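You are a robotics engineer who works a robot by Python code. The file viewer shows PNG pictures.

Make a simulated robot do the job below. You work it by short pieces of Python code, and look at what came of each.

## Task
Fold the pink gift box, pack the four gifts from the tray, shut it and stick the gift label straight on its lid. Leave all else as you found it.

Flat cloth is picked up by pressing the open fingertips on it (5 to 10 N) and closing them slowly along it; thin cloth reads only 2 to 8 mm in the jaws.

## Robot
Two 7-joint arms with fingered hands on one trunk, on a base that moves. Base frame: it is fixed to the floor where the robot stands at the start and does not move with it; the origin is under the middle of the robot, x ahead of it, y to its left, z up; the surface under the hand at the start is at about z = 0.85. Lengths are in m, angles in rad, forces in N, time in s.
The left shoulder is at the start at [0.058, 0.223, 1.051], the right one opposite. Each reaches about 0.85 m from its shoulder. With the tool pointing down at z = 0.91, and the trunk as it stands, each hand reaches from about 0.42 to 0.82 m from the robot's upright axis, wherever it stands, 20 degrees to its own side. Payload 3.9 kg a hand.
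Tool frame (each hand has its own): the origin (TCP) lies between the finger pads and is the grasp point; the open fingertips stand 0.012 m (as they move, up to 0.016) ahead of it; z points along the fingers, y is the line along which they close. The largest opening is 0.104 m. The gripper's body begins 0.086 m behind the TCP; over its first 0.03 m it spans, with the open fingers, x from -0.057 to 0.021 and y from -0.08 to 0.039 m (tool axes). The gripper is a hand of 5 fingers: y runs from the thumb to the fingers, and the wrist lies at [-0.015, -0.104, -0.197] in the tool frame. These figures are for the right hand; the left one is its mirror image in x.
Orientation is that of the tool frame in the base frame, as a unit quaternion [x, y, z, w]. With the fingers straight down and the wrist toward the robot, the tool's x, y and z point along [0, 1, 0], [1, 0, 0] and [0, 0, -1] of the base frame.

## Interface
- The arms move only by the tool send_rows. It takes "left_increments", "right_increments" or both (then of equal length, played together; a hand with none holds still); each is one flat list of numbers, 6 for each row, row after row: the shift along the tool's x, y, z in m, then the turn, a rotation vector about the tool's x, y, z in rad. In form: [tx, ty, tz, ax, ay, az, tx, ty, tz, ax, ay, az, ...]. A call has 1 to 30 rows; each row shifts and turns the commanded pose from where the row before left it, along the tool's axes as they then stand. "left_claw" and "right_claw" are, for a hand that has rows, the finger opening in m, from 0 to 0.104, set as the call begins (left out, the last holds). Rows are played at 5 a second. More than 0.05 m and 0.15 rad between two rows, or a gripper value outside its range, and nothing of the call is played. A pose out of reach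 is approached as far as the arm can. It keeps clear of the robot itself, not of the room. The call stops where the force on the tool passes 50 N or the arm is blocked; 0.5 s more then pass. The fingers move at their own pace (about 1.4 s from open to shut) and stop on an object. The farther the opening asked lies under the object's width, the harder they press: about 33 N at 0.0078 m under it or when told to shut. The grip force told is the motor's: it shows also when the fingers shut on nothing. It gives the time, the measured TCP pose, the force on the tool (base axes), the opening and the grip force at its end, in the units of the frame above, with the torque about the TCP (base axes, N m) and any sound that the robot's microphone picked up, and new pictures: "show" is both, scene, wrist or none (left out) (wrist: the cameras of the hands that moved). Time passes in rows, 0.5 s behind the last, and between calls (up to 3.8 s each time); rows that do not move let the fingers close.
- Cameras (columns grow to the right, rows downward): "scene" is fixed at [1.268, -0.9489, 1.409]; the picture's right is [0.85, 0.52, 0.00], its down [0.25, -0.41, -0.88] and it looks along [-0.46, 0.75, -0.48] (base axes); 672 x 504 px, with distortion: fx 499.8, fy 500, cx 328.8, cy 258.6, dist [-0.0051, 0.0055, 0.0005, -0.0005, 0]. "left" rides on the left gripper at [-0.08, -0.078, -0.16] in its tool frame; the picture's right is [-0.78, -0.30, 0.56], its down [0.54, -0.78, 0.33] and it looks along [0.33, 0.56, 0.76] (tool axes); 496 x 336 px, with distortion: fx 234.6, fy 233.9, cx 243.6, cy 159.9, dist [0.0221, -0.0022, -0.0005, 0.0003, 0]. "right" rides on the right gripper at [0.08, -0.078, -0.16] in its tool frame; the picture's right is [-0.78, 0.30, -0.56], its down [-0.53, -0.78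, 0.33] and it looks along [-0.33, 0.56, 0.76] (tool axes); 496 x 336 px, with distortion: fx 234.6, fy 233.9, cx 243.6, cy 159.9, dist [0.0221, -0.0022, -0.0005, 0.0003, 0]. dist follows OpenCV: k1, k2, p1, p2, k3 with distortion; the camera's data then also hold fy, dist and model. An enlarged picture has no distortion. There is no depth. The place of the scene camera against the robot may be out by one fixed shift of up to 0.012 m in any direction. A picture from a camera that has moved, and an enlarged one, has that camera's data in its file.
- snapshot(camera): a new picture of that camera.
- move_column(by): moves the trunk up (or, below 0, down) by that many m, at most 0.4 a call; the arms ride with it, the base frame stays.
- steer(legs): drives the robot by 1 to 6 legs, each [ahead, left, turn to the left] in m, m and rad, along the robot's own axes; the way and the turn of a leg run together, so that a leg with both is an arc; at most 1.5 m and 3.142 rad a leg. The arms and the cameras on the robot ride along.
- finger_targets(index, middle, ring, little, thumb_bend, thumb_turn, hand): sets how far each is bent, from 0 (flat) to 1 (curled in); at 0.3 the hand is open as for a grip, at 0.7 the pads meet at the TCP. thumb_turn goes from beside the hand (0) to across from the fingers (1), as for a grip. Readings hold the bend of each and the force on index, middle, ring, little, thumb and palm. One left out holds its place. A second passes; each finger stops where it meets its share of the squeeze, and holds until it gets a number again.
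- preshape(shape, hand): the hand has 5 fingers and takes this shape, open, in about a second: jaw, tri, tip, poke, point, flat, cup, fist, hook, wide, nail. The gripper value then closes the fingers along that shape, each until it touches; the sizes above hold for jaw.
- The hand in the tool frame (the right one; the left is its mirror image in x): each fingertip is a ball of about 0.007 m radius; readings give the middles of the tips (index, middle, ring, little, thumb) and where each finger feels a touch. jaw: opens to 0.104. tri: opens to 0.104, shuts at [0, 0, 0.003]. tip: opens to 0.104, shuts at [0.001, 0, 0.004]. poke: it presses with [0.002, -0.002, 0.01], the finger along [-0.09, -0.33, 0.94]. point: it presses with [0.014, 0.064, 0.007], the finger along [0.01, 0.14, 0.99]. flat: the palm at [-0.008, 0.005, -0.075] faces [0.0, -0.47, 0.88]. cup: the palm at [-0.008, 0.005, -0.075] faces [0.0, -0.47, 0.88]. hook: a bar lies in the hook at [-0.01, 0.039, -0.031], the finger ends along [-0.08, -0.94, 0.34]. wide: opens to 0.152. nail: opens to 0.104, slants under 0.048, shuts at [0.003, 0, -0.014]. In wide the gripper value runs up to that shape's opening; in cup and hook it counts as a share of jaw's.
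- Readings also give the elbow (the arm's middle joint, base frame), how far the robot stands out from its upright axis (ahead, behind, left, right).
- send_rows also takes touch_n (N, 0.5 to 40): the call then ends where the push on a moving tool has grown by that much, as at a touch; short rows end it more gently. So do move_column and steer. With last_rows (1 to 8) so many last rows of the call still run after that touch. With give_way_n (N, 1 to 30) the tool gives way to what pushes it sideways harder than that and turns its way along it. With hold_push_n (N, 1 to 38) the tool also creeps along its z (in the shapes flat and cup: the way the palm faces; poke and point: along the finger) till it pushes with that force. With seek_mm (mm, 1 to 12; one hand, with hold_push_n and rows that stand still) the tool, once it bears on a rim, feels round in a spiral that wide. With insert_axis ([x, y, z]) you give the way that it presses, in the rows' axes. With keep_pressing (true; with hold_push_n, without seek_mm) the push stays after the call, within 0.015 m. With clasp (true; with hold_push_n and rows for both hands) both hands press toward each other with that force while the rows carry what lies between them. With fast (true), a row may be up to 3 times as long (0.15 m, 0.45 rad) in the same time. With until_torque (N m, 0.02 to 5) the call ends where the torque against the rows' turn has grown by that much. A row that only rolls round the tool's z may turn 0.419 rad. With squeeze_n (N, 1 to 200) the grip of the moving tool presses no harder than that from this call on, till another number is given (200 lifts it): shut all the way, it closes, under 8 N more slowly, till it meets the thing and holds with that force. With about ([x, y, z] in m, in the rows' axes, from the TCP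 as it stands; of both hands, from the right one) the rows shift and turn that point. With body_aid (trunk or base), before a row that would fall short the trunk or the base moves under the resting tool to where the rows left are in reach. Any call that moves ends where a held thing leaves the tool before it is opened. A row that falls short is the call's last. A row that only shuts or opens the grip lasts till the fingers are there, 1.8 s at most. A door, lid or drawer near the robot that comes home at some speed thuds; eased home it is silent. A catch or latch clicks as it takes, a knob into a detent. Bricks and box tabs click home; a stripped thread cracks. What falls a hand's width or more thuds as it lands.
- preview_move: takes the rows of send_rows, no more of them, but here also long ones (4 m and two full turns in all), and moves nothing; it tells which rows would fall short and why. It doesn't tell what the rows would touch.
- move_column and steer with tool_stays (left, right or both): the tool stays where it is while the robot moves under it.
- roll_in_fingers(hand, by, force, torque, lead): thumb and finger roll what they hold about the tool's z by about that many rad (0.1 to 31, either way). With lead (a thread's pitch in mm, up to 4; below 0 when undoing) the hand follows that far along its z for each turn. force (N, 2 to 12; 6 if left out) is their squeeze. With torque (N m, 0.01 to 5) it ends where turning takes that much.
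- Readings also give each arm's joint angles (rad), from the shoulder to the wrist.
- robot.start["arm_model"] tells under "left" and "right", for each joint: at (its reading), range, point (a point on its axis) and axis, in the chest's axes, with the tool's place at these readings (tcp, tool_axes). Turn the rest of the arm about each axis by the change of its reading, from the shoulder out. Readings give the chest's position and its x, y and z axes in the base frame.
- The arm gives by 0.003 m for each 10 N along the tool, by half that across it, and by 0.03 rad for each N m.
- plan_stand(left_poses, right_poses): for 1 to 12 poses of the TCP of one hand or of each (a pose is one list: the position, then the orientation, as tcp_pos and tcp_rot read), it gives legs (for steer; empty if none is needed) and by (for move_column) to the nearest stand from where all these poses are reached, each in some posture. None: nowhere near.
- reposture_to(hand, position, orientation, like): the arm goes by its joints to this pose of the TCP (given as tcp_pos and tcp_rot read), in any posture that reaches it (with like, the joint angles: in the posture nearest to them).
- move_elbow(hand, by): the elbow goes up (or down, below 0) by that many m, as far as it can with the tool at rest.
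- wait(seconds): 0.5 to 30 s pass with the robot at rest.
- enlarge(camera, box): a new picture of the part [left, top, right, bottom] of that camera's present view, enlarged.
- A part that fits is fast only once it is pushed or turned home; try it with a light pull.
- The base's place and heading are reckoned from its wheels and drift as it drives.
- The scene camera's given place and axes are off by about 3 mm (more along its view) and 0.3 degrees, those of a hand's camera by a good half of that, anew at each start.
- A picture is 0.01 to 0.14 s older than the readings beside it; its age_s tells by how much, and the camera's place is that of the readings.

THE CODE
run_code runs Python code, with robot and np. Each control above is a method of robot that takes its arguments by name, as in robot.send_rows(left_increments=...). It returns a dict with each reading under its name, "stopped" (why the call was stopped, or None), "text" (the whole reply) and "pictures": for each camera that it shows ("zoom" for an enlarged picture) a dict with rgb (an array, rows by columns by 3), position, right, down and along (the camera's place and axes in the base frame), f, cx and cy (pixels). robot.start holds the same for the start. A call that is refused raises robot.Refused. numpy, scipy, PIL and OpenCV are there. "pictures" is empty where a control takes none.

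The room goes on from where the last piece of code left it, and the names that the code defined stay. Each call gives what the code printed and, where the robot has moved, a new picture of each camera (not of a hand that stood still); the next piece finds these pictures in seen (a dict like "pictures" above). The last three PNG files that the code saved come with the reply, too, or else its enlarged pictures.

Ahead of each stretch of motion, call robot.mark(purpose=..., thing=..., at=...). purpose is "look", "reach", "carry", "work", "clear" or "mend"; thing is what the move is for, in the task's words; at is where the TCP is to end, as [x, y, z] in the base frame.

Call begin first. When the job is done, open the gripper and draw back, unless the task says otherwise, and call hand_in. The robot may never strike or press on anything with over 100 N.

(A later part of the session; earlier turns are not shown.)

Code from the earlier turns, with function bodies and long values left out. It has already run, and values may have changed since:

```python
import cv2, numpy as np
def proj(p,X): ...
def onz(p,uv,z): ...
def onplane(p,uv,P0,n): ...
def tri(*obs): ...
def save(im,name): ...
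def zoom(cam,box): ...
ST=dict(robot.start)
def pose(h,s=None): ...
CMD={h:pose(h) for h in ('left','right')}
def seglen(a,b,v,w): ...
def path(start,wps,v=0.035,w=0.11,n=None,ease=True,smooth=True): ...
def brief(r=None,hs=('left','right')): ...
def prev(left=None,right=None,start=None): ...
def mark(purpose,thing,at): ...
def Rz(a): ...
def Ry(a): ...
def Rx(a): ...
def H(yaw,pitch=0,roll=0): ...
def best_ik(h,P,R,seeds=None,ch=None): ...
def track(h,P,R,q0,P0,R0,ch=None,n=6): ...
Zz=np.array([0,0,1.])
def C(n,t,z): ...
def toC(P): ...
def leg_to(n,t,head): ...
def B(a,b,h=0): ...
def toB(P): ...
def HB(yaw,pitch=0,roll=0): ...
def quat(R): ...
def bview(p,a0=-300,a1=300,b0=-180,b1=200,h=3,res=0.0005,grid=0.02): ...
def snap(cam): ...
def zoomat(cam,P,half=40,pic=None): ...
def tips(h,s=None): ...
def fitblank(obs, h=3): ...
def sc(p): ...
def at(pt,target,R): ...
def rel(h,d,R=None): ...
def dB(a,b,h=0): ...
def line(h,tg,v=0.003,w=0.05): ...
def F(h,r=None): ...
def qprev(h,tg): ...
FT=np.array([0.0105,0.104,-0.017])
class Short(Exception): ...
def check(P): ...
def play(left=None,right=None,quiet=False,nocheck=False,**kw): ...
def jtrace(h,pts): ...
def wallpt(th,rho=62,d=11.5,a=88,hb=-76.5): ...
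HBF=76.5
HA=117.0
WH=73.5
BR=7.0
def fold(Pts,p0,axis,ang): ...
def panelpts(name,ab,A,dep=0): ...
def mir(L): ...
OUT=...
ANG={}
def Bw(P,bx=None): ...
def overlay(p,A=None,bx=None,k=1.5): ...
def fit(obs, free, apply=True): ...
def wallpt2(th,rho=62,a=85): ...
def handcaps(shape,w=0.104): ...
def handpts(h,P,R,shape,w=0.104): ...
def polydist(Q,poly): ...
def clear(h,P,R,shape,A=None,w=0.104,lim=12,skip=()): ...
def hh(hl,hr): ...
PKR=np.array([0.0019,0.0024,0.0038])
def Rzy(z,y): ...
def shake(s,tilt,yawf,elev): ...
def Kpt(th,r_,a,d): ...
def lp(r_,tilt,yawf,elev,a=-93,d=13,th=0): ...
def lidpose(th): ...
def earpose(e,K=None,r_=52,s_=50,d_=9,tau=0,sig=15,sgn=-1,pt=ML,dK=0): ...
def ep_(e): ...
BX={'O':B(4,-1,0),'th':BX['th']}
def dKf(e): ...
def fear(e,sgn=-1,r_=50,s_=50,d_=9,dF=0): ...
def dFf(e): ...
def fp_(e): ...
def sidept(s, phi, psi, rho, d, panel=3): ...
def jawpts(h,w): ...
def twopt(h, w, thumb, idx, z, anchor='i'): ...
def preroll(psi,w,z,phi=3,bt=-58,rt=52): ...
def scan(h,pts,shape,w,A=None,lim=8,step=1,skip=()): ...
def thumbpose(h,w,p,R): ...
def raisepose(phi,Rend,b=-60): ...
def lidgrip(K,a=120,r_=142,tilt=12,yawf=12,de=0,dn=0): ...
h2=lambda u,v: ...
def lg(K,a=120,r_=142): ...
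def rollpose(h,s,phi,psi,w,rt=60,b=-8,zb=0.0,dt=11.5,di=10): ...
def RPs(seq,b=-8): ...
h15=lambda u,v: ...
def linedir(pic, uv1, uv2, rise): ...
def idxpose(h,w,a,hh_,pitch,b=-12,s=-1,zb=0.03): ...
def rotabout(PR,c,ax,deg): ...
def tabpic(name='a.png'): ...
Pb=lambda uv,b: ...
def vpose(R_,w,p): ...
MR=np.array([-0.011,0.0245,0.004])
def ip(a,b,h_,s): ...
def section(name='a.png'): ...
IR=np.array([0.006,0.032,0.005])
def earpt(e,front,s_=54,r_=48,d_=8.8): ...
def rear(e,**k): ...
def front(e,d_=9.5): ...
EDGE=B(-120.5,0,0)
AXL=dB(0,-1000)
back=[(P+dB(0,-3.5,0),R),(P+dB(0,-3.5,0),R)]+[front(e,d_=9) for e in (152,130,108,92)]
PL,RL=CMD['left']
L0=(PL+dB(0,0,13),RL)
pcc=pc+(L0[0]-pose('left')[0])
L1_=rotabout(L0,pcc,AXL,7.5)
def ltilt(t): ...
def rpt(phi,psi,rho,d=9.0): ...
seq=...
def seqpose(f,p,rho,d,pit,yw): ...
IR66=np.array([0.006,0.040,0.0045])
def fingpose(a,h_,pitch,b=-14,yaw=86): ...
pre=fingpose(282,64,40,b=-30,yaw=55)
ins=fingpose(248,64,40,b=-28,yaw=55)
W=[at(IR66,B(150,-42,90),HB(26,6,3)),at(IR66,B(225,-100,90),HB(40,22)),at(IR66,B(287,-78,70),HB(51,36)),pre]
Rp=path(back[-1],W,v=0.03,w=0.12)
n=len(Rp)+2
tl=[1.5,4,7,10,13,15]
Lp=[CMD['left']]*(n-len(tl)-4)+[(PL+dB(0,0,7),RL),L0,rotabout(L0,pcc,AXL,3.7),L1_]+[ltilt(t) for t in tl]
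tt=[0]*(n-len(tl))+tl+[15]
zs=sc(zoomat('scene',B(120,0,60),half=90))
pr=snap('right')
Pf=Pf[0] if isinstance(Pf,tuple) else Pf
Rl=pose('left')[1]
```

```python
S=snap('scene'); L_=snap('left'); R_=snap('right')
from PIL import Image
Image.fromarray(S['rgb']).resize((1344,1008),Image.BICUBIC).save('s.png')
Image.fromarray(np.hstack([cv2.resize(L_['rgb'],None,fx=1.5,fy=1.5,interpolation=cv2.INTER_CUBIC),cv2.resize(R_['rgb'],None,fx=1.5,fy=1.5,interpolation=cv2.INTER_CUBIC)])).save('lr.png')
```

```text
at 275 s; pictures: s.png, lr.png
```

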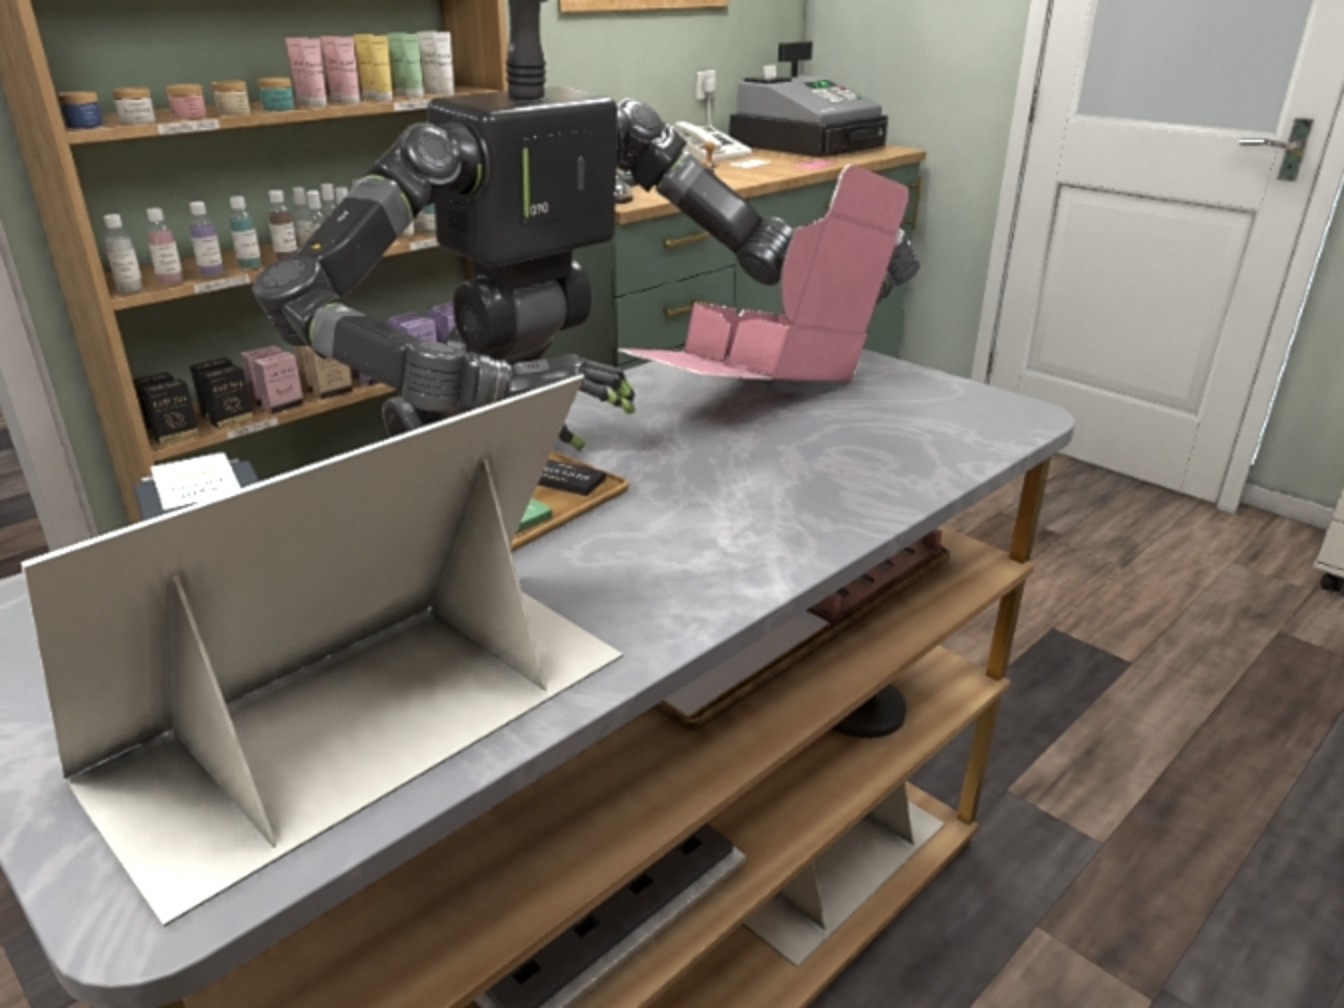

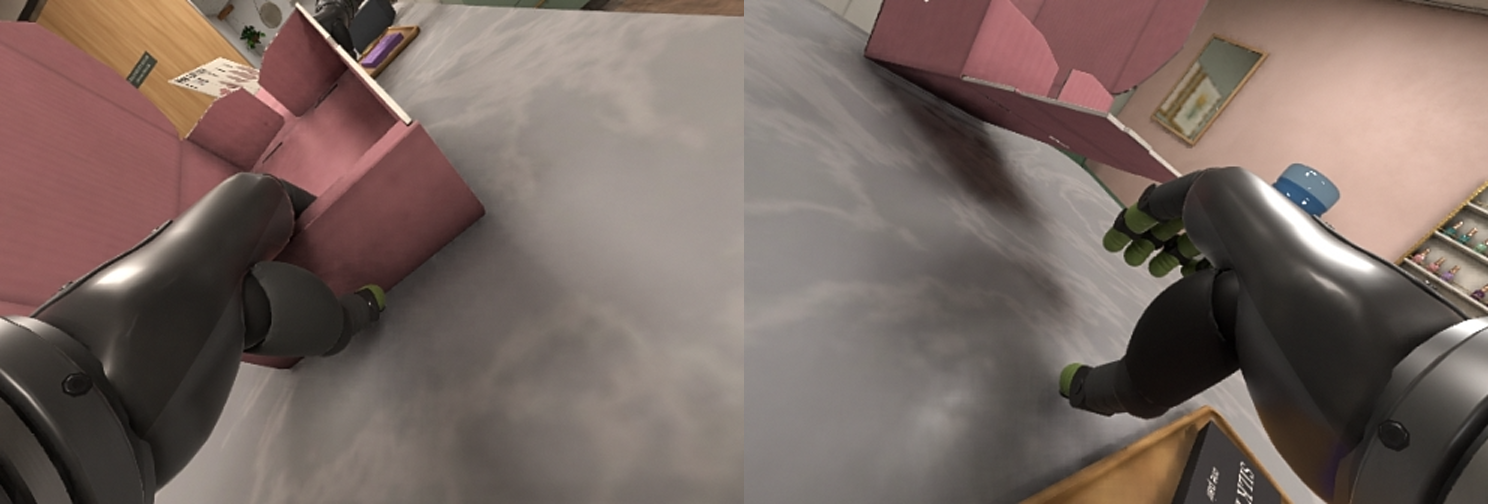

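```python
print(HA,HBF,WH,BR)
print(toB(CMD['left'][0]),toB(CMD['right'][0]))
print((np.array([dB(1000,0),dB(0,1000),Zz])@CMD['left'][1]).round(3))
print((np.array([dB(1000,0),dB(0,1000),Zz])@CMD['right'][1]).round(3))
```

```text
117.0 76.5 73.5 7.0
[-130.2222   -6.331    11.1682] [312.9112 -44.3196  41.7357]
[[ 0.096  0.898  0.43 ]
 [ 0.995 -0.104 -0.004]
 [ 0.041  0.428 -0.903]]
[[-0.574 -0.628 -0.527]
 [-0.819  0.439  0.369]
 [ 0.     0.643 -0.766]]
at 275 s; pictures: none, as the robot has not moved
```

```python
def untilt(PR,deg): return rotabout(PR,EDGE,AXL,-deg)
# sign check
print(toB(rotabout((B(272,0,0),np.eye(3)),EDGE,AXL,18.5)[0]).round(0), toB(EDGE))
ins=fingpose(248,64,40,b=-28,yaw=55)
pr=path(CMD['right'],[ins],v=0.015)
for p in pr: print(toB(p[0]).round(0), clear('right',*untilt(p,18.5),'jaw',{'R1':0,'R2':0,'R3':0},0.066,lim=25,skip=()))
for f in (20,24,28,30,32,34,36,38):
    print(f,clear('right',*ins,'jaw',{'R1':f,'R2':0,'R3':0},0.066,lim=8))
SP=[seqpose(*s) for s in seq]
for s,p in zip(seq,SP):
    print(s,toB(p[0]+p[1]@IR66).round(0),toB(p[0]+p[1]@jawpts('right',0.066)[1]).round(0),clear('right',*p,'jaw',{'R1':s[0],'R2':s[1]/2,'R3':s[1]/2},0.066,lim=6))
print(jtrace('right',path(ins,SP,v=0.03)).round(2))
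print(check({'right':path(CMD['right'],[ins]+SP,v=0.03)}))
```

```text
[252.   0. 125.] [-120.5   -0.     0. ]
[308. -44.  42.] table/cuff:-36
[296. -43.  42.] table/cuff:-36
[283. -43.  42.] R3/i0:17 R3/i1:18 table/cuff:-36
[279. -42.  42.] R3/i0:15 R3/i1:16 R3/m0:23 R3/m1:24 table/cuff:-36
20 R3/m2:3 R3/i2:6 R3/r2:8 table/t2:6
24 R3/m2:-7 R3/i2:-4 R3/r2:4 table/t2:6
28 R3/i2:-8 R3/m2:-1 R3/i1:0 R3/m1:4 table/t2:6
30 R3/i2:-7 R3/i1:-4 R3/m2:3 R3/m1:4 table/t2:6
32 R3/i1:-4 R3/i2:-3 R3/m1:6 R3/m2:6 table/t2:6
34 R3/i1:0 R3/i2:1 table/t2:6
36 R3/i1:5 R3/i2:6 table/t2:6
38 table/t2:6
(42, 0, 56, 17, 45, 57) [231. -27.  80.] [282. -53.  22.] R3/i1:-1 R3/i2:0
(54, 0, 52, 13, 45, 60) [207. -26. 101.] [259. -49.  43.] R3/i1:-1 R3/i2:0 R3/m1:6
(66, 0, 52, 10, 45, 63) [182. -24. 118.] [235. -44.  60.] R3/i1:-1 R3/i2:1
(78, 0, 53, 9, 45, 66) [155. -23. 130.] [209. -40.  72.] R3/i2:0 R3/i1:2
(88, 0, 55, 9, 45, 69) [132. -21. 137.] [187. -36.  79.] R3/i2:0 R3/i1:5 R3/m2:6
(91, 14, 56, 9, 45, 72) [110. -20. 138.] [166. -32.  80.] R3/i2:-1 R3/m2:4
(91, 32, 56, 9, 42, 75) [ 92. -18. 134.] [151. -28.  79.] R3/i2:-2 R3/m2:2
(90, 52, 55, 9, 37, 78) [ 78. -17. 122.] [142. -24.  73.] R3/i2:-2 R3/m2:0
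(89, 72, 54, 9, 30, 81) [ 68. -15. 107.] [138. -20.  65.] R3/i2:-3 R3/m2:-2 R3/r2:3
(87.5, 92, 51, 9, 22, 84) [ 66. -14.  90.] [141. -16.  58.] R3/i2:-3 R3/m2:-3 R3/r2:1
(87, 110, 48, 9, 13, 86) [ 69. -13.  74.] [148. -12.  55.] R3/m2:-3 R3/i2:-3 R3/r2:0
(86.5, 124, 47, 9, 6, 88) [ 72. -12.  63.] [153.  -9.  53.] R3/m2:-3 R3/i2:-3 R3/r2:0
(86, 136, 47, 9, -1, 88) [ 77. -12.  53.] [158.  -9.  54.] R3/m2:-3 R3/i2:-2 R3/r2:0
[[ 0.54  0.92 -0.41  1.42  2.28 -0.96 -1.36  0.01]
 [ 0.52  0.81 -0.28  1.43  2.17 -1.04 -1.3   0.  ]
 [ 0.56  0.75 -0.25  1.45  2.08 -1.1  -1.22  0.  ]
 [ 0.61  0.69 -0.24  1.47  2.01 -1.15 -1.15  0.  ]
 [ 0.67  0.63 -0.26  1.46  1.97 -1.19 -1.12  0.  ]
 [ 0.72  0.56 -0.29  1.43  1.94 -1.23 -1.11  0.  ]
 [ 0.8   0.52 -0.35  1.38  1.89 -1.29 -1.1   0.  ]
 [ 0.87  0.5  -0.44  1.34  1.85 -1.33 -1.09  0.  ]
 [ 0.94  0.49 -0.52  1.3   1.81 -1.36 -1.08  0.  ]
 [ 1.02  0.49 -0.62  1.26  1.79 -1.39 -1.08  0.  ]
 [ 1.09  0.5  -0.72  1.23  1.77 -1.41 -1.08  0.  ]
 [ 1.16  0.5  -0.83  1.21  1.75 -1.42 -1.06  0.  ]
 [ 1.23  0.49 -0.94  1.18  1.74 -1.43 -1.06  0.  ]
 [ 1.3   0.49 -1.04  1.18  1.72 -1.43 -1.03  0.  ]
 [ 1.33  0.5  -1.11  1.18  1.73 -1.41 -1.02  0.  ]]
None
at 275 s; pictures: scene
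```

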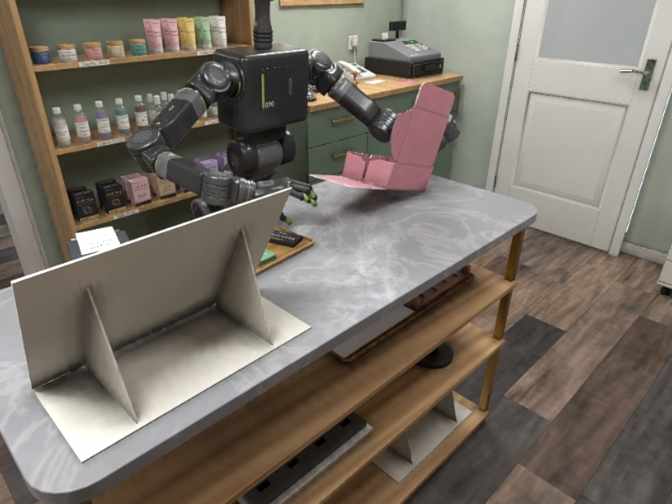

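```python
I104=jawpts('left',0.104)[0]
Pf=at(I104,B(-12,-16,12),HB(-96,-2))
Pf2=at(I104,B(-12,-16,5),HB(-96,-2))
print(toB(Pf[0]+Pf[1]@jawpts('left',0.104)[1]))
mid=rotabout((Pf[0]+dB(-6,0,2),Pf[1]),EDGE,AXL,19)
pl=path(CMD['left'],[mid],n=8,ease=False)+[rotabout((Pf[0]+dB(-6*t/19,0,2*t/19),Pf[1]),EDGE,AXL,t) for t in (16,12.5,9,5.5,2.5,0)]+path(Pf,[Pf2],n=2,ease=False)
tl=[18,16,14,14,14,14,14,14,14,12.5,9,5.5,2.5,0,0,0]
for i,(p,t) in enumerate(zip(pl,tl)):
    w=min(0.104,0.012+0.015*(i+2))
    print(i,toB(p[0]).round(0),toB(p[0]+p[1]@jawpts('left',w)[0]).round(0),toB(p[0]+p[1]@jawpts('left',w)[1]).round(0),clear('left',*untilt(p,t),'jaw',None,w,lim=6))
print(check({'left':pl}))
print(jtrace('left',pl)[[0,7,-1]].round(2))
```

```text
[-129.5794    2.3911   18.1518]
0 [-125.   -6.   14.] [-97. -15.  18.] [-148.   -3.   -3.] base/i2:4 base/m2:4 table/t2:0
1 [-119.   -6.   17.] [-84. -15.  23.] [-150.   -2.   -3.] table/t2:0
2 [-113.   -5.   19.] [-71. -16.  28.] [-152.   -1.   -2.] table/t2:0
3 [-107.   -5.   22.] [-59. -16.  35.] [-154.    0.    0.] table/t2:1
4 [-102.   -5.   25.] [-47. -17.  41.] [-156.    1.    3.] table/t2:2
5 [-96.  -4.  27.] [-40. -17.  43.] [-152.    2.    7.] table/t2:4
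6 [-90.  -4.  30.] [-34. -16.  45.] [-147.    2.   10.] L1/t0:0 L2/t0:1
7 [-85.  -4.  33.] [-28. -16.  47.] [-141.    2.   14.] eFL/t0:3 eFL/t1:6 eKL/t0:3 L1/t0:-7 L1/t1:-1 L1/t2:6 L2/t0:-6 L2/t1:1 L3/t0:3
8 [-82.  -4.  31.] [-25. -16.  42.] [-140.    2.   15.] eFL/t0:0 eFL/t1:2 eKL/t0:0 eKL/t1:3 L1/t0:-12 L1/t1:-6 L1/t2:4 L2/t0:-11 L2/t1:-3 L3/t0:-3 L3/t1:4
9 [-79.  -4.  28.] [-21. -16.  36.] [-137.    2.   16.] base/m2:3 base/i2:3 eFL/t0:-2 eFL/t1:-1 eKL/t0:-2 eKL/t1:1 eKL/t2:5 L1/t0:-16 L1/t1:-10 L1/t2:2 L2/t0:-14 L2/t1:-6 L3/t0:-6 L3/t1:0 table/i2:6
10 [-76.  -4.  25.] [-18. -16.  29.] [-135.    2.   17.] base/m2:2 base/i2:2 eFL/t0:-2 eFL/t1:-2 eFL/t2:5 eKL/t0:-2 eKL/t1:0 eKL/t2:4 L1/t0:-17 L1/t1:-11 L1/t2:1 L2/t0:-15 L2/t1:-7 L3/t0:-8 L3/t1:-1 table/i2:5
11 [-74.  -4.  22.] [-15. -16.  23.] [-133.    2.   18.] base/m2:2 base/i2:2 base/r2:6 eFL/t1:-3 eFL/t0:-3 eFL/t2:4 eKL/t0:-3 eKL/t1:-1 eKL/t2:3 L1/t0:-17 L1/t1:-11 L1/t2:0 L2/t0:-16 L2/t1:-7 L3/t0:-9 L3/t1:-2 table/i2:5
12 [-72.  -4.  19.] [-13. -16.  17.] [-131.    2.   18.] base/m2:1 base/i2:1 base/r2:5 eFL/t1:-4 eFL/t0:-3 eFL/t2:3 eKL/t0:-3 eKL/t1:-1 eKL/t2:2 L1/t0:-16 L1/t1:-11 L1/t2:-1 L2/t0:-16 L2/t1:-7 L3/t0:-10 L3/t1:-3 table/i2:4
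13 [-70.  -4.  17.] [-12. -16.  12.] [-130.    2.   18.] base/m2:1 base/i2:1 base/r2:5 eFL/t1:-5 eFL/t0:-4 eFL/t2:3 eKL/t0:-3 eKL/t1:-2 eKL/t2:1 L1/t0:-16 L1/t1:-11 L1/t2:-2 L2/t0:-16 L2/t1:-6 L3/t0:-11 L3/t1:-3 table/i2:4
14 [-70.  -4.  14.] [-12. -16.   8.] [-130.    2.   15.] base/m2:-2 base/i2:-2 base/r2:2 base/t2:5 eFL/t0:-7 eFL/t1:-5 eFL/t2:3 eKL/t0:-6 eKL/t1:-2 eKL/t2:1 L1/t0:-16 L1/t1:-11 L1/t2:-2 L2/t0:-15 L2/t1:-3 L3/t0:-11 L3/t1:-3 table/i2:1
15 [-70.  -4.  10.] [-12. -16.   5.] [-130.    2.   11.] base/m2:-6 base/i2:-6 base/r2:-2 base/t2:3 eFL/t0:-10 eFL/t1:-7 eFL/t2:3 eKL/t0:-7 eKL/t1:-2 eKL/t2:1 L1/t0:-16 L1/t1:-11 L1/t2:-2 L2/t0:-17 L2/t1:1 L3/t0:-12 L3/t1:-3 table/i2:-3
None
[[ 0.89  0.48 -0.54  1.18  1.75 -1.45 -1.31  0.  ]
 [ 1.06  0.5  -0.82  1.24  1.78 -1.32 -1.16  0.  ]
 [ 1.27  0.45 -1.17  1.21  1.67 -1.3  -0.96  0.  ]]
at 275 s; pictures: scene
```

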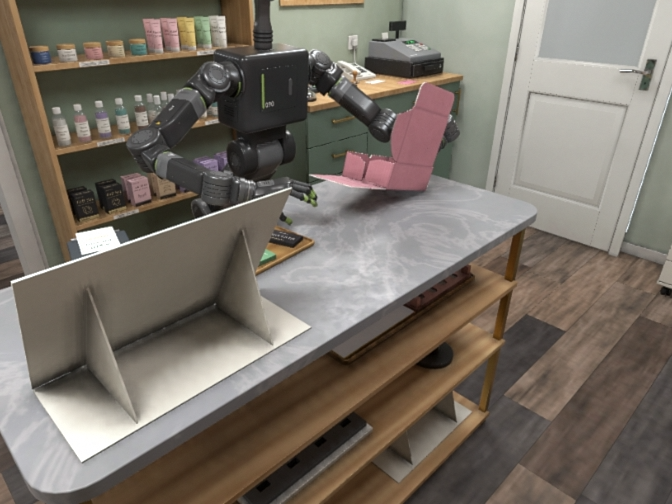

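```python
Pf=at(I104,B(-36,-16,13),HB(-96,-2))
Pf2=at(I104,B(-36,-16,5),HB(-96,-2))
mid=rotabout((Pf[0]+dB(-4,0,2),Pf[1]),EDGE,AXL,17)
pl=path(CMD['left'],[mid],n=6,ease=False)+[rotabout((Pf[0]+dB(-4*t/17,0,2*t/17),Pf[1]),EDGE,AXL,t) for t in (14.5,11.5,8.5,5.5,2.5,0)]+path(Pf,[Pf2],n=2,ease=False)
tl=[18,16,14,14,14,14,14,11.5,8.5,5.5,2.5,0,0,0]
for i,(p,t) in enumerate(zip(pl,tl)):
    w=min(0.104,0.012+0.015*(i+2))
    print(i,toB(p[0]).round(0),toB(p[0]+p[1]@jawpts('left',w)[0]).round(0),toB(p[0]+p[1]@jawpts('left',w)[1]).round(0),clear('left',*untilt(p,t),'jaw',None,w,lim=6))
print(check({'left':pl}))
```

```text
0 [-126.   -6.   14.] [-98. -15.  17.] [-150.   -3.   -3.] base/i2:4 base/m2:4 table/t2:1
1 [-122.   -6.   16.] [-87. -15.  22.] [-153.   -2.   -3.] base/i2:6 base/m2:6 table/t2:1
2 [-117.   -5.   18.] [-75. -16.  26.] [-157.   -1.   -2.] table/t2:2
3 [-113.   -5.   21.] [-65. -16.  32.] [-161.    1.    2.] table/t2:4
4 [-109.   -4.   23.] [-53. -16.  37.] [-165.    2.    5.] 
5 [-105.   -4.   26.] [-48. -16.  38.] [-162.    2.    9.] 
6 [-103.   -4.   25.] [-46. -16.  35.] [-161.    2.   11.] base/i2:5 base/m2:5
7 [-101.   -4.   24.] [-43. -16.  30.] [-160.    2.   13.] base/m2:4 base/i2:4
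8 [-99.  -4.  22.] [-41. -16.  26.] [-158.    2.   15.] base/m2:3 base/i2:3 L1/t0:6
9 [-97.  -4.  21.] [-39. -16.  22.] [-157.    2.   16.] base/m2:3 base/i2:3 L1/t0:5 L2/t0:6 table/i2:6
10 [-95.  -4.  19.] [-37. -16.  17.] [-155.    2.   18.] base/m2:2 base/i2:2 L1/t0:4 L2/t0:5 table/i2:5
11 [-94.  -4.  18.] [-36. -16.  13.] [-154.    2.   19.] base/m2:2 base/i2:2 L1/t0:3 L2/t0:5 table/i2:5
12 [-94.  -4.  14.] [-36. -16.   9.] [-154.    2.   15.] base/m2:-2 base/i2:-2 base/r2:2 L1/t0:3 L2/t0:3 table/i2:1
13 [-94.  -4.  10.] [-36. -16.   5.] [-154.    2.   11.] base/m2:-6 base/i2:-6 base/r2:-2 L1/t0:2 L2/t0:3 table/i2:-3
None
at 275 s; pictures: scene
```

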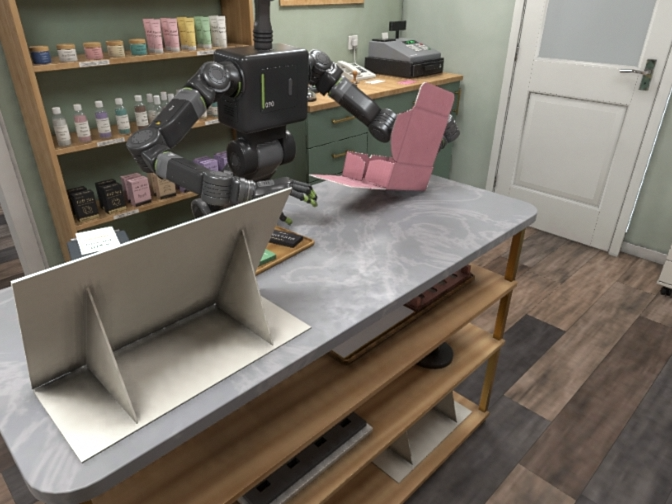

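```python
L0=CMD['left']
pr=path(CMD['right'],[ins],n=4)
pl1=[L0,L0,L0]+[rotabout(L0,EDGE,AXL,-t) for t in (2,5,8,10)]
pr=pr+[pr[-1]]*3
mark('reach','right side flap of the gift box',ins[0])
r=play(left=pl1,right=pr)
print(toB(tips('left')).round(0)); 
mid=rotabout((Pf[0]+dB(-4,0,3),Pf[1]),EDGE,AXL,14)
pl=path(CMD['left'],[mid],n=5,ease=False)+[rotabout((Pf[0]+dB(-4*t/14,0,3*t/14),Pf[1]),EDGE,AXL,t) for t in (12,9.5,7,4.5,2,0)]+path(Pf,[Pf2],n=2,ease=False)
for i,p in enumerate(pl[:7]):
    w=min(0.104,0.012+0.015*(i+1))
    print(i,toB(p[0]).round(0),toB(p[0]+p[1]@jawpts('left',w)[0]).round(0),toB(p[0]+p[1]@jawpts('left',w)[1]).round(0))
```

```text
t 276.9 stopped: None
  left [0.6974 0.4669 0.861 ] err [ 2.9  0.1 -1.7] rot 0.015 F [-0.8, 0.5, 8.8] T [-0.23, 0.09, -0.11] w 0.0121 ff [21.4, 7.8, 4.1, 0.5, 28.1, 0.1] q [0.923, 0.464, -0.548, 1.225, 1.585, -1.513, -1.22]
  right [0.5889 0.0749 0.8914] err [-2.8  3.6 -0.3] rot 0.02 F [0.3, 0.3, 0.0] T [0.01, 0.02, -0.01] w 0.0647 ff [0.7, 0.0, 0.0, 0.0, 0.0, 0.1] q [0.649, 1.052, -0.665, 1.459, 2.447, -0.84, -1.421]
  text: ["left joints allow a turn about the tool's z of: [1.745, -3.84]", "right joints allow a turn about the tool's z of: [0.698, -2.094]", 'stops so far: 1, the hardest at 51 N']
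[[-109.  -10.   13.]
 [-109.    5.   13.]
 [-109.   23.   16.]
 [-111.   36.   28.]
 [-126.   -4.   11.]]
0 [-123.   -6.   15.] [-102.  -14.   14.] [-143.   -4.    6.]
1 [-118.   -5.   18.] [-90. -14.  17.] [-145.   -2.    5.]
2 [-113.   -5.   21.] [-78. -15.  21.] [-147.   -1.    7.]
3 [-109.   -4.   23.] [-66. -15.  25.] [-150.    0.    9.]
4 [-104.   -4.   26.] [-54. -15.  31.] [-153.    2.   12.]
5 [-102.   -4.   25.] [-45. -16.  32.] [-160.    2.   14.]
6 [-100.   -4.   24.] [-42. -16.  28.] [-159.    2.   15.]
at 277 s; pictures: scene, right, left
```

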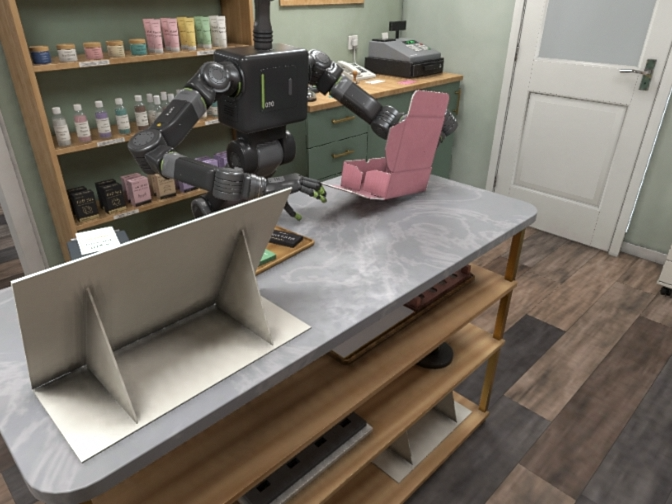

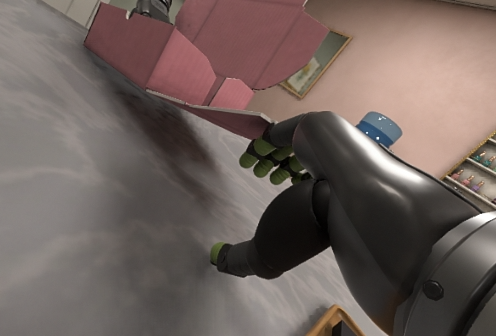

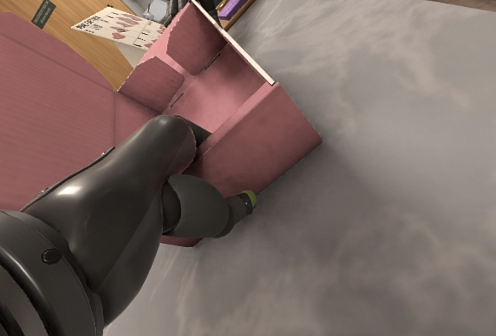

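```python
z1=zoom('scene',[280,150,400,240]); z2=zoom('right',[190,80,340,182])
save(z1['rgb'],'a.png'); save(z2['rgb'],'b.png')
print(toB(tips('right')).round(0))
```

```text
[[244. -31.  64.]
 [254. -17.  64.]
 [266.  -4.  67.]
 [279.   3.  77.]
 [300. -63.  13.]]
at 277 s; pictures: a.png, b.png
```

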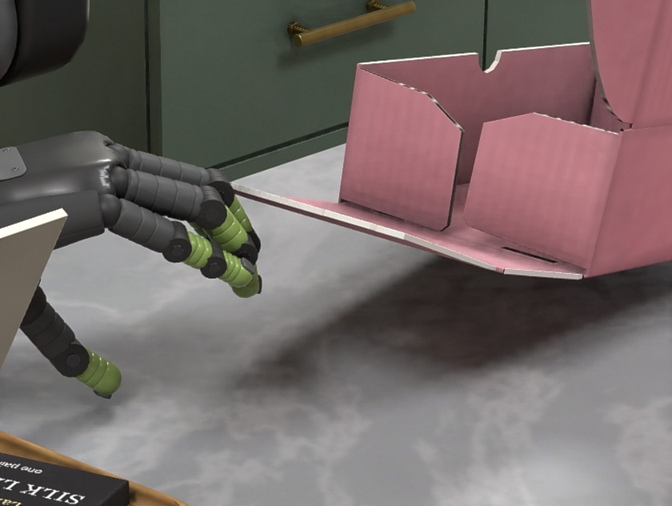

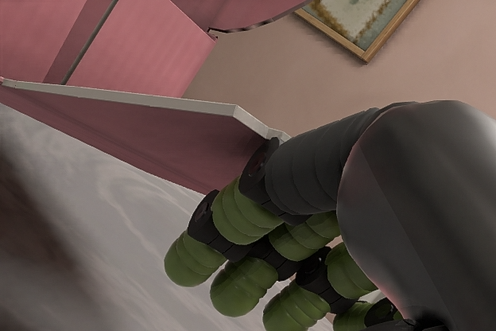

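```python
mark('work','gift box: set it down and hold its floor',Pf2[0])
r=play(left=pl,left_claw=0.104)
brief(r,['right'])
print(toB(tips('left')).round(0))
```

```text
t 279.9 stopped: None
  left [0.6943 0.4295 0.8652] err [ 3.  -3.2  5.1] rot 0.023 F [-0.8, 2.6, 19.0] T [-1.17, 0.19, -0.06] w 0.1035 ff [0.0, 19.2, 0.0, 0.0, 0.0, 0.0] q [1.058, 0.367, -0.721, 1.239, 1.368, -1.548, -1.014]
  text: ["left joints allow a turn about the tool's z of: [1.047, -2.269]", 'stops so far: 1, the hardest at 51 N']
t 279.9 stopped: None
  right [0.5885 0.0747 0.8924] err [-3.2  3.4  0.7] rot 0.018 F [-0.1, -0.4, -0.4] T [0.01, 0.02, -0.07] w 0.0654 ff [1.0, 0.1, 0.0, 0.1, 0.0, 0.0] q [0.649, 1.052, -0.665, 1.457, 2.449, -0.841, -1.421]
  text: ["left joints allow a turn about the tool's z of: [1.047, -2.269]", 'stops so far: 1, the hardest at 51 N']
[[ -34.  -13.   11.]
 [ -29.    3.   12.]
 [ -28.   21.   14.]
 [ -29.   36.   34.]
 [-150.    7.   14.]]
at 280 s; pictures: scene, left
```

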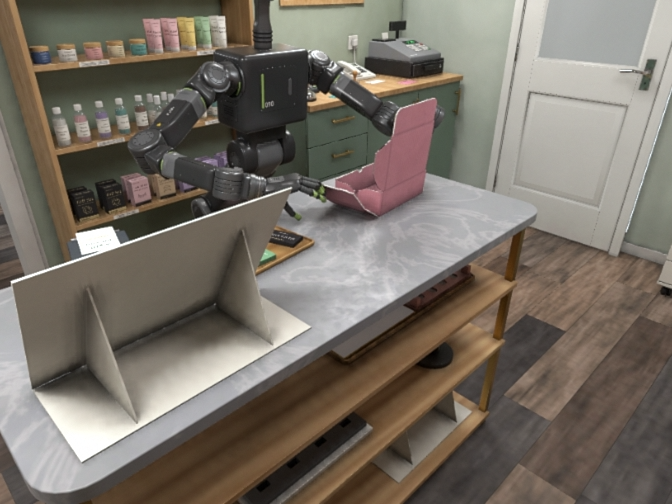

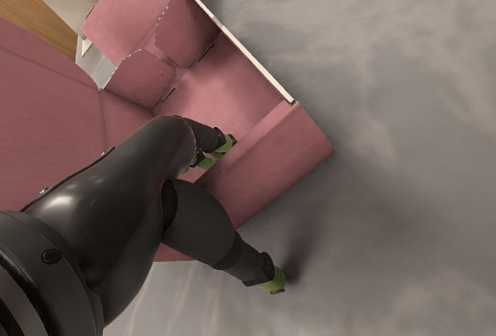

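```python
ANG.update(R1=35,R2=0,R3=0)
zs=sc(zoom('scene',[300,90,460,230])); R_=snap('right'); L_=snap('left')
save(np.hstack([overlay(zs,k=1.2),cv2.resize(zs['rgb'],None,fx=1.2,fy=1.2)]),'a.png')
save(np.hstack([overlay(L_,k=1.5),overlay(R_,k=1.5)]),'b.png')
print(zs['rgb'].shape)
```

```text
(506, 672, 3)
at 280 s; pictures: a.png, b.png
```

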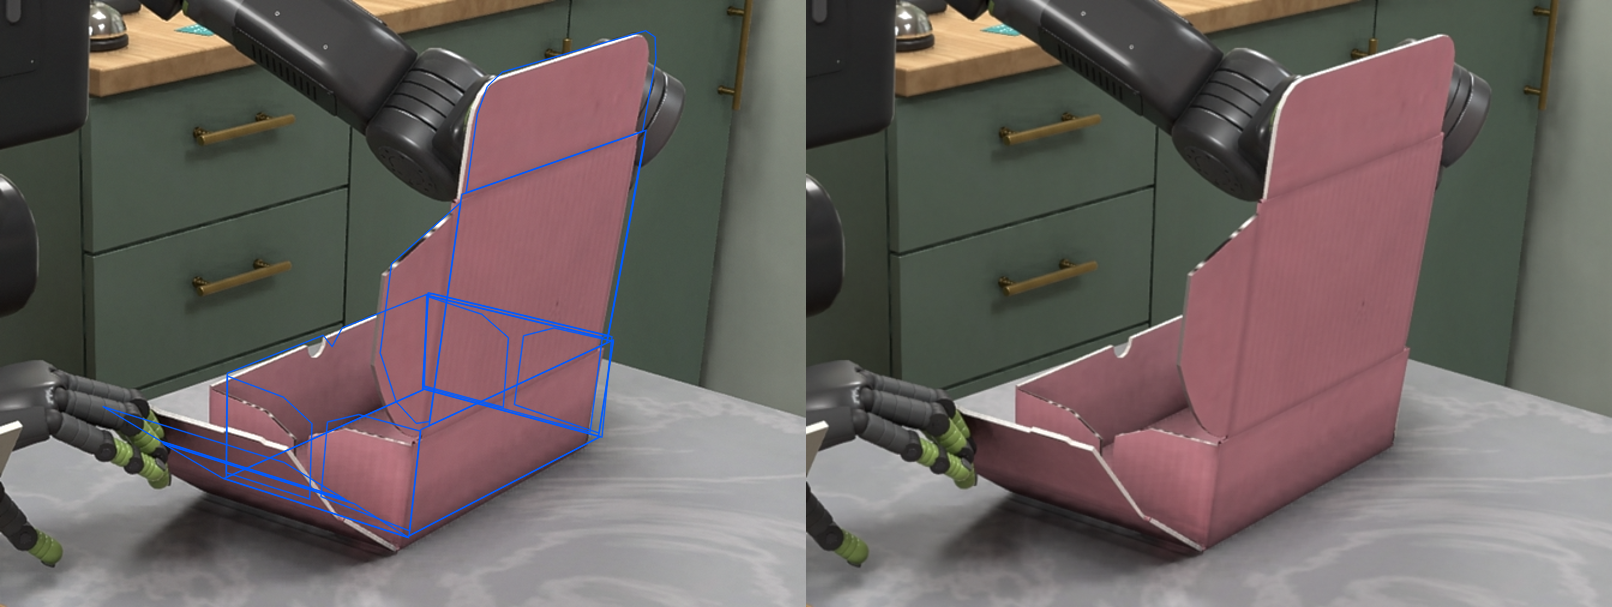

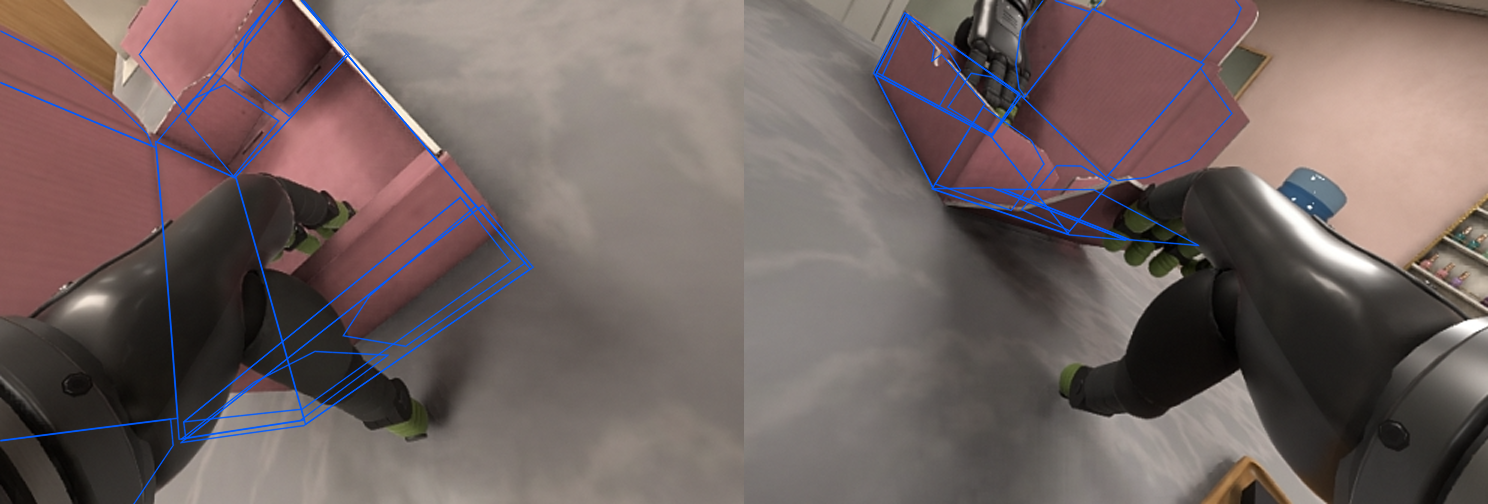

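```python
k12=lambda u,v:((u+0.5)/1.2-0.5,(v+0.5)/1.2-0.5)
obs=[(zs,k12(399,549),'base',(119.5,78),3),(zs,k12(587,443),'base',(-120,78),3),(zs,k12(211,385),'F',(116,-151),1.5),(zs,k12(602,349),'K',(-116,150),2.5),
(zs,k12(290,446),'R3',(270.5,72),1.5),(zs,k12(338,517),'R1',(193,78),1.5),
(L_,h15(500,228),'base',(-120.5,-78),3),(L_,h15(442,152),'F',(-116,-151),1.5),(R_,h15(202,204),'base',(119,-78),3)]
ANG['R2']=10
fit(obs,['pose','R1','R3','F','K'])
print(BX,toC(BX['O']))
save(overlay(zs,k=1.5),'a.png'); save(np.hstack([overlay(L_,k=1.5),overlay(R_,k=1.5)]),'b.png')
print(toB(tips('right')).round(0)); print(toB(tips('left')).round(0))
```

```text
fit {'R1': 34.2, 'R3': 7.7, 'F': 91.1, 'K': 84.7} [21.   1.4  1.7] res [3.  2.6 1.5 1.2 0.8 2.9 5.1 0.9 5.4]
{'O': array([0.6775, 0.3184, 0.85  ]), 'th': np.float64(-7.8611069664560675)} [0.577  0.4769 0.85  ]
[[223. -39.  65.]
 [233. -26.  65.]
 [245. -13.  68.]
 [258.  -6.  78.]
 [277. -73.  14.]]
[[ -56.  -13.   11.]
 [ -50.    3.   12.]
 [ -49.   21.   14.]
 [ -49.   36.   34.]
 [-171.   10.   14.]]
at 280 s; pictures: a.png, b.png
```

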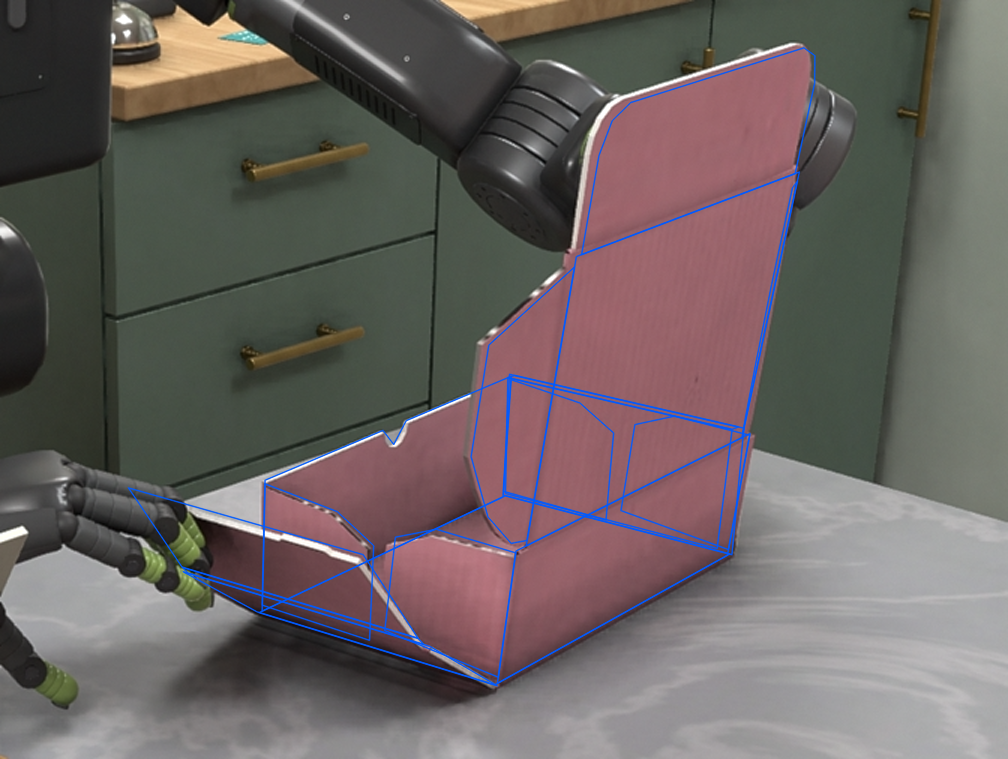

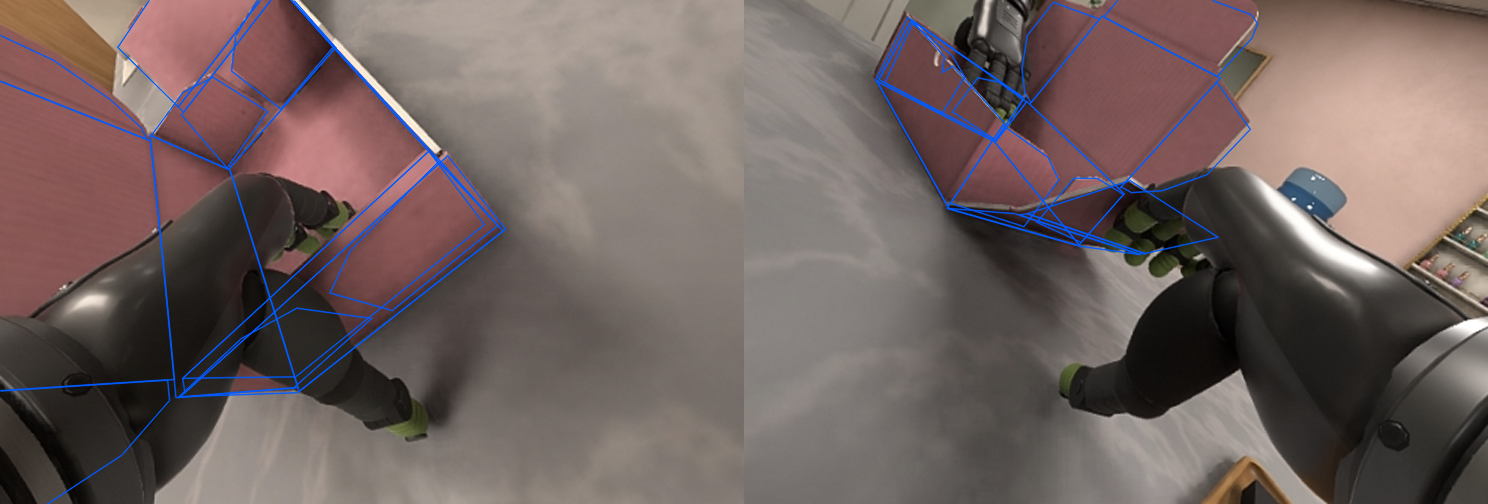

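```python
zr=zoom('right',[120,90,290,205]); 
im=overlay(zr,k=2); 
for nm,ab in (('R1',(193,-78)),('R1',(193,78)),('R3',(270.5,-72)),('R3',(270.5,72))):
    uv=(proj(zr,Bw(panelpts(nm,ab,ANG)))[0]+.5)*2-.5; print(nm,ab,uv.round(0),panelpts(nm,ab,ANG).round(0))
save(np.vstack([im,cv2.resize(zr['rgb'],None,fx=2,fy=2,interpolation=cv2.INTER_CUBIC)]),'a.png'); print(zr['rgb'].shape,toB(zr['position']))
```

```text
R1 (193, -78) [352. 299.] [[180. -78.  45.]]
R1 (193, 78) [831. 455.] [[180.  78.  45.]]
R3 (270.5, -72) [793. 172.] [[229. -72. 105.]]
R3 (270.5, 72) [1129.  389.] [[229.  72. 105.]]
(331, 496, 3) [ 336.6435 -215.3699  118.7   ]
at 280 s; pictures: a.png
```

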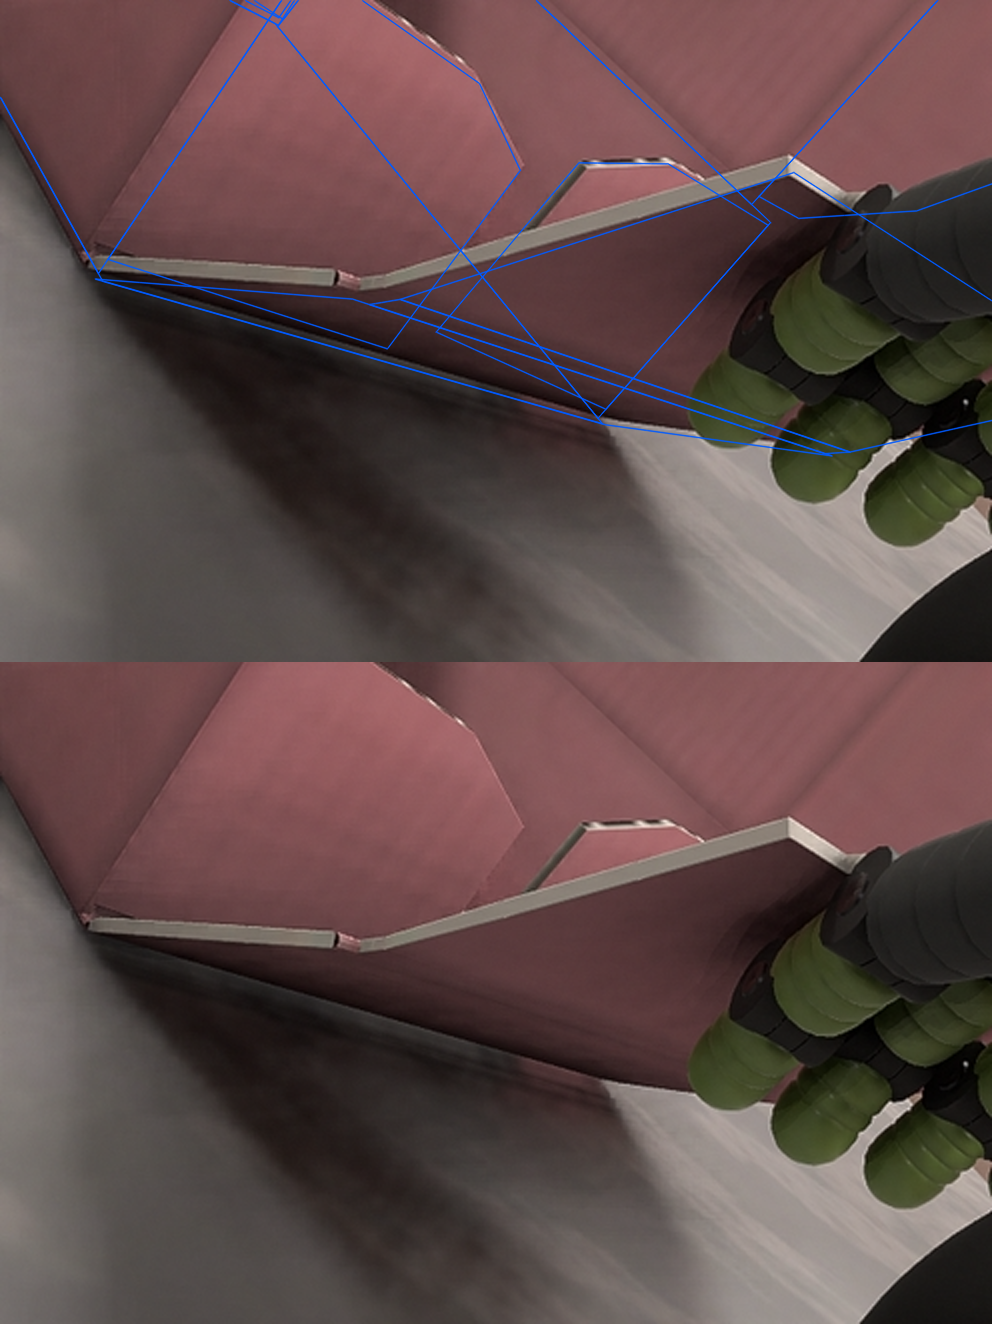

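```python
SP=[seqpose(*s) for s in seq]
pr=path(CMD['right'],SP[1:7],v=0.018)
print(len(pr),check({'right':pr}))
mark('work','right side wall of the gift box: raise and roll it',SP[-1][0])
r=play(right=pr)
brief(r,['left'])
R_=snap('right'); L_=snap('left')
A={**ANG,'R1':88,'R2':18,'R3':18}
save(np.hstack([overlay(L_,A,k=1.5),overlay(R_,A,k=1.5)]),'b.png')
zs=sc(zoom('scene',[300,130,420,230])); save(zs['rgb'],'a.png')
```

```text
11 None
t 282.7 stopped: None
  right [0.6379 0.199  0.9609] err [-1.6  2.1  0.8] rot 0.012 F [-1.3, -1.8, 0.6] T [0.07, -0.01, 0.01] w 0.0661 ff [2.1, 0.0, 0.0, 0.0, 0.0, 0.0] q [1.014, 0.747, -0.82, 1.3, 2.34, -1.121, -1.3]
  text: ["right joints allow a turn about the tool's z of: [0.873, -1.92]", 'stops so far: 1, the hardest at 51 N']
t 282.7 stopped: None
  left [0.693  0.4277 0.8649] err [ 1.7 -5.   4.8] rot 0.028 F [-1.8, 1.3, 19.8] T [-1.23, 0.2, -0.16] w 0.1039 ff [0.0, 19.9, 0.0, 0.0, 0.0, 0.0] q [1.066, 0.377, -0.74, 1.243, 1.391, -1.538, -1.012]
  text: ["right joints allow a turn about the tool's z of: [0.873, -1.92]", 'stops so far: 1, the hardest at 51 N']
at 283 s; pictures: scene, right, b.png, a.png
```

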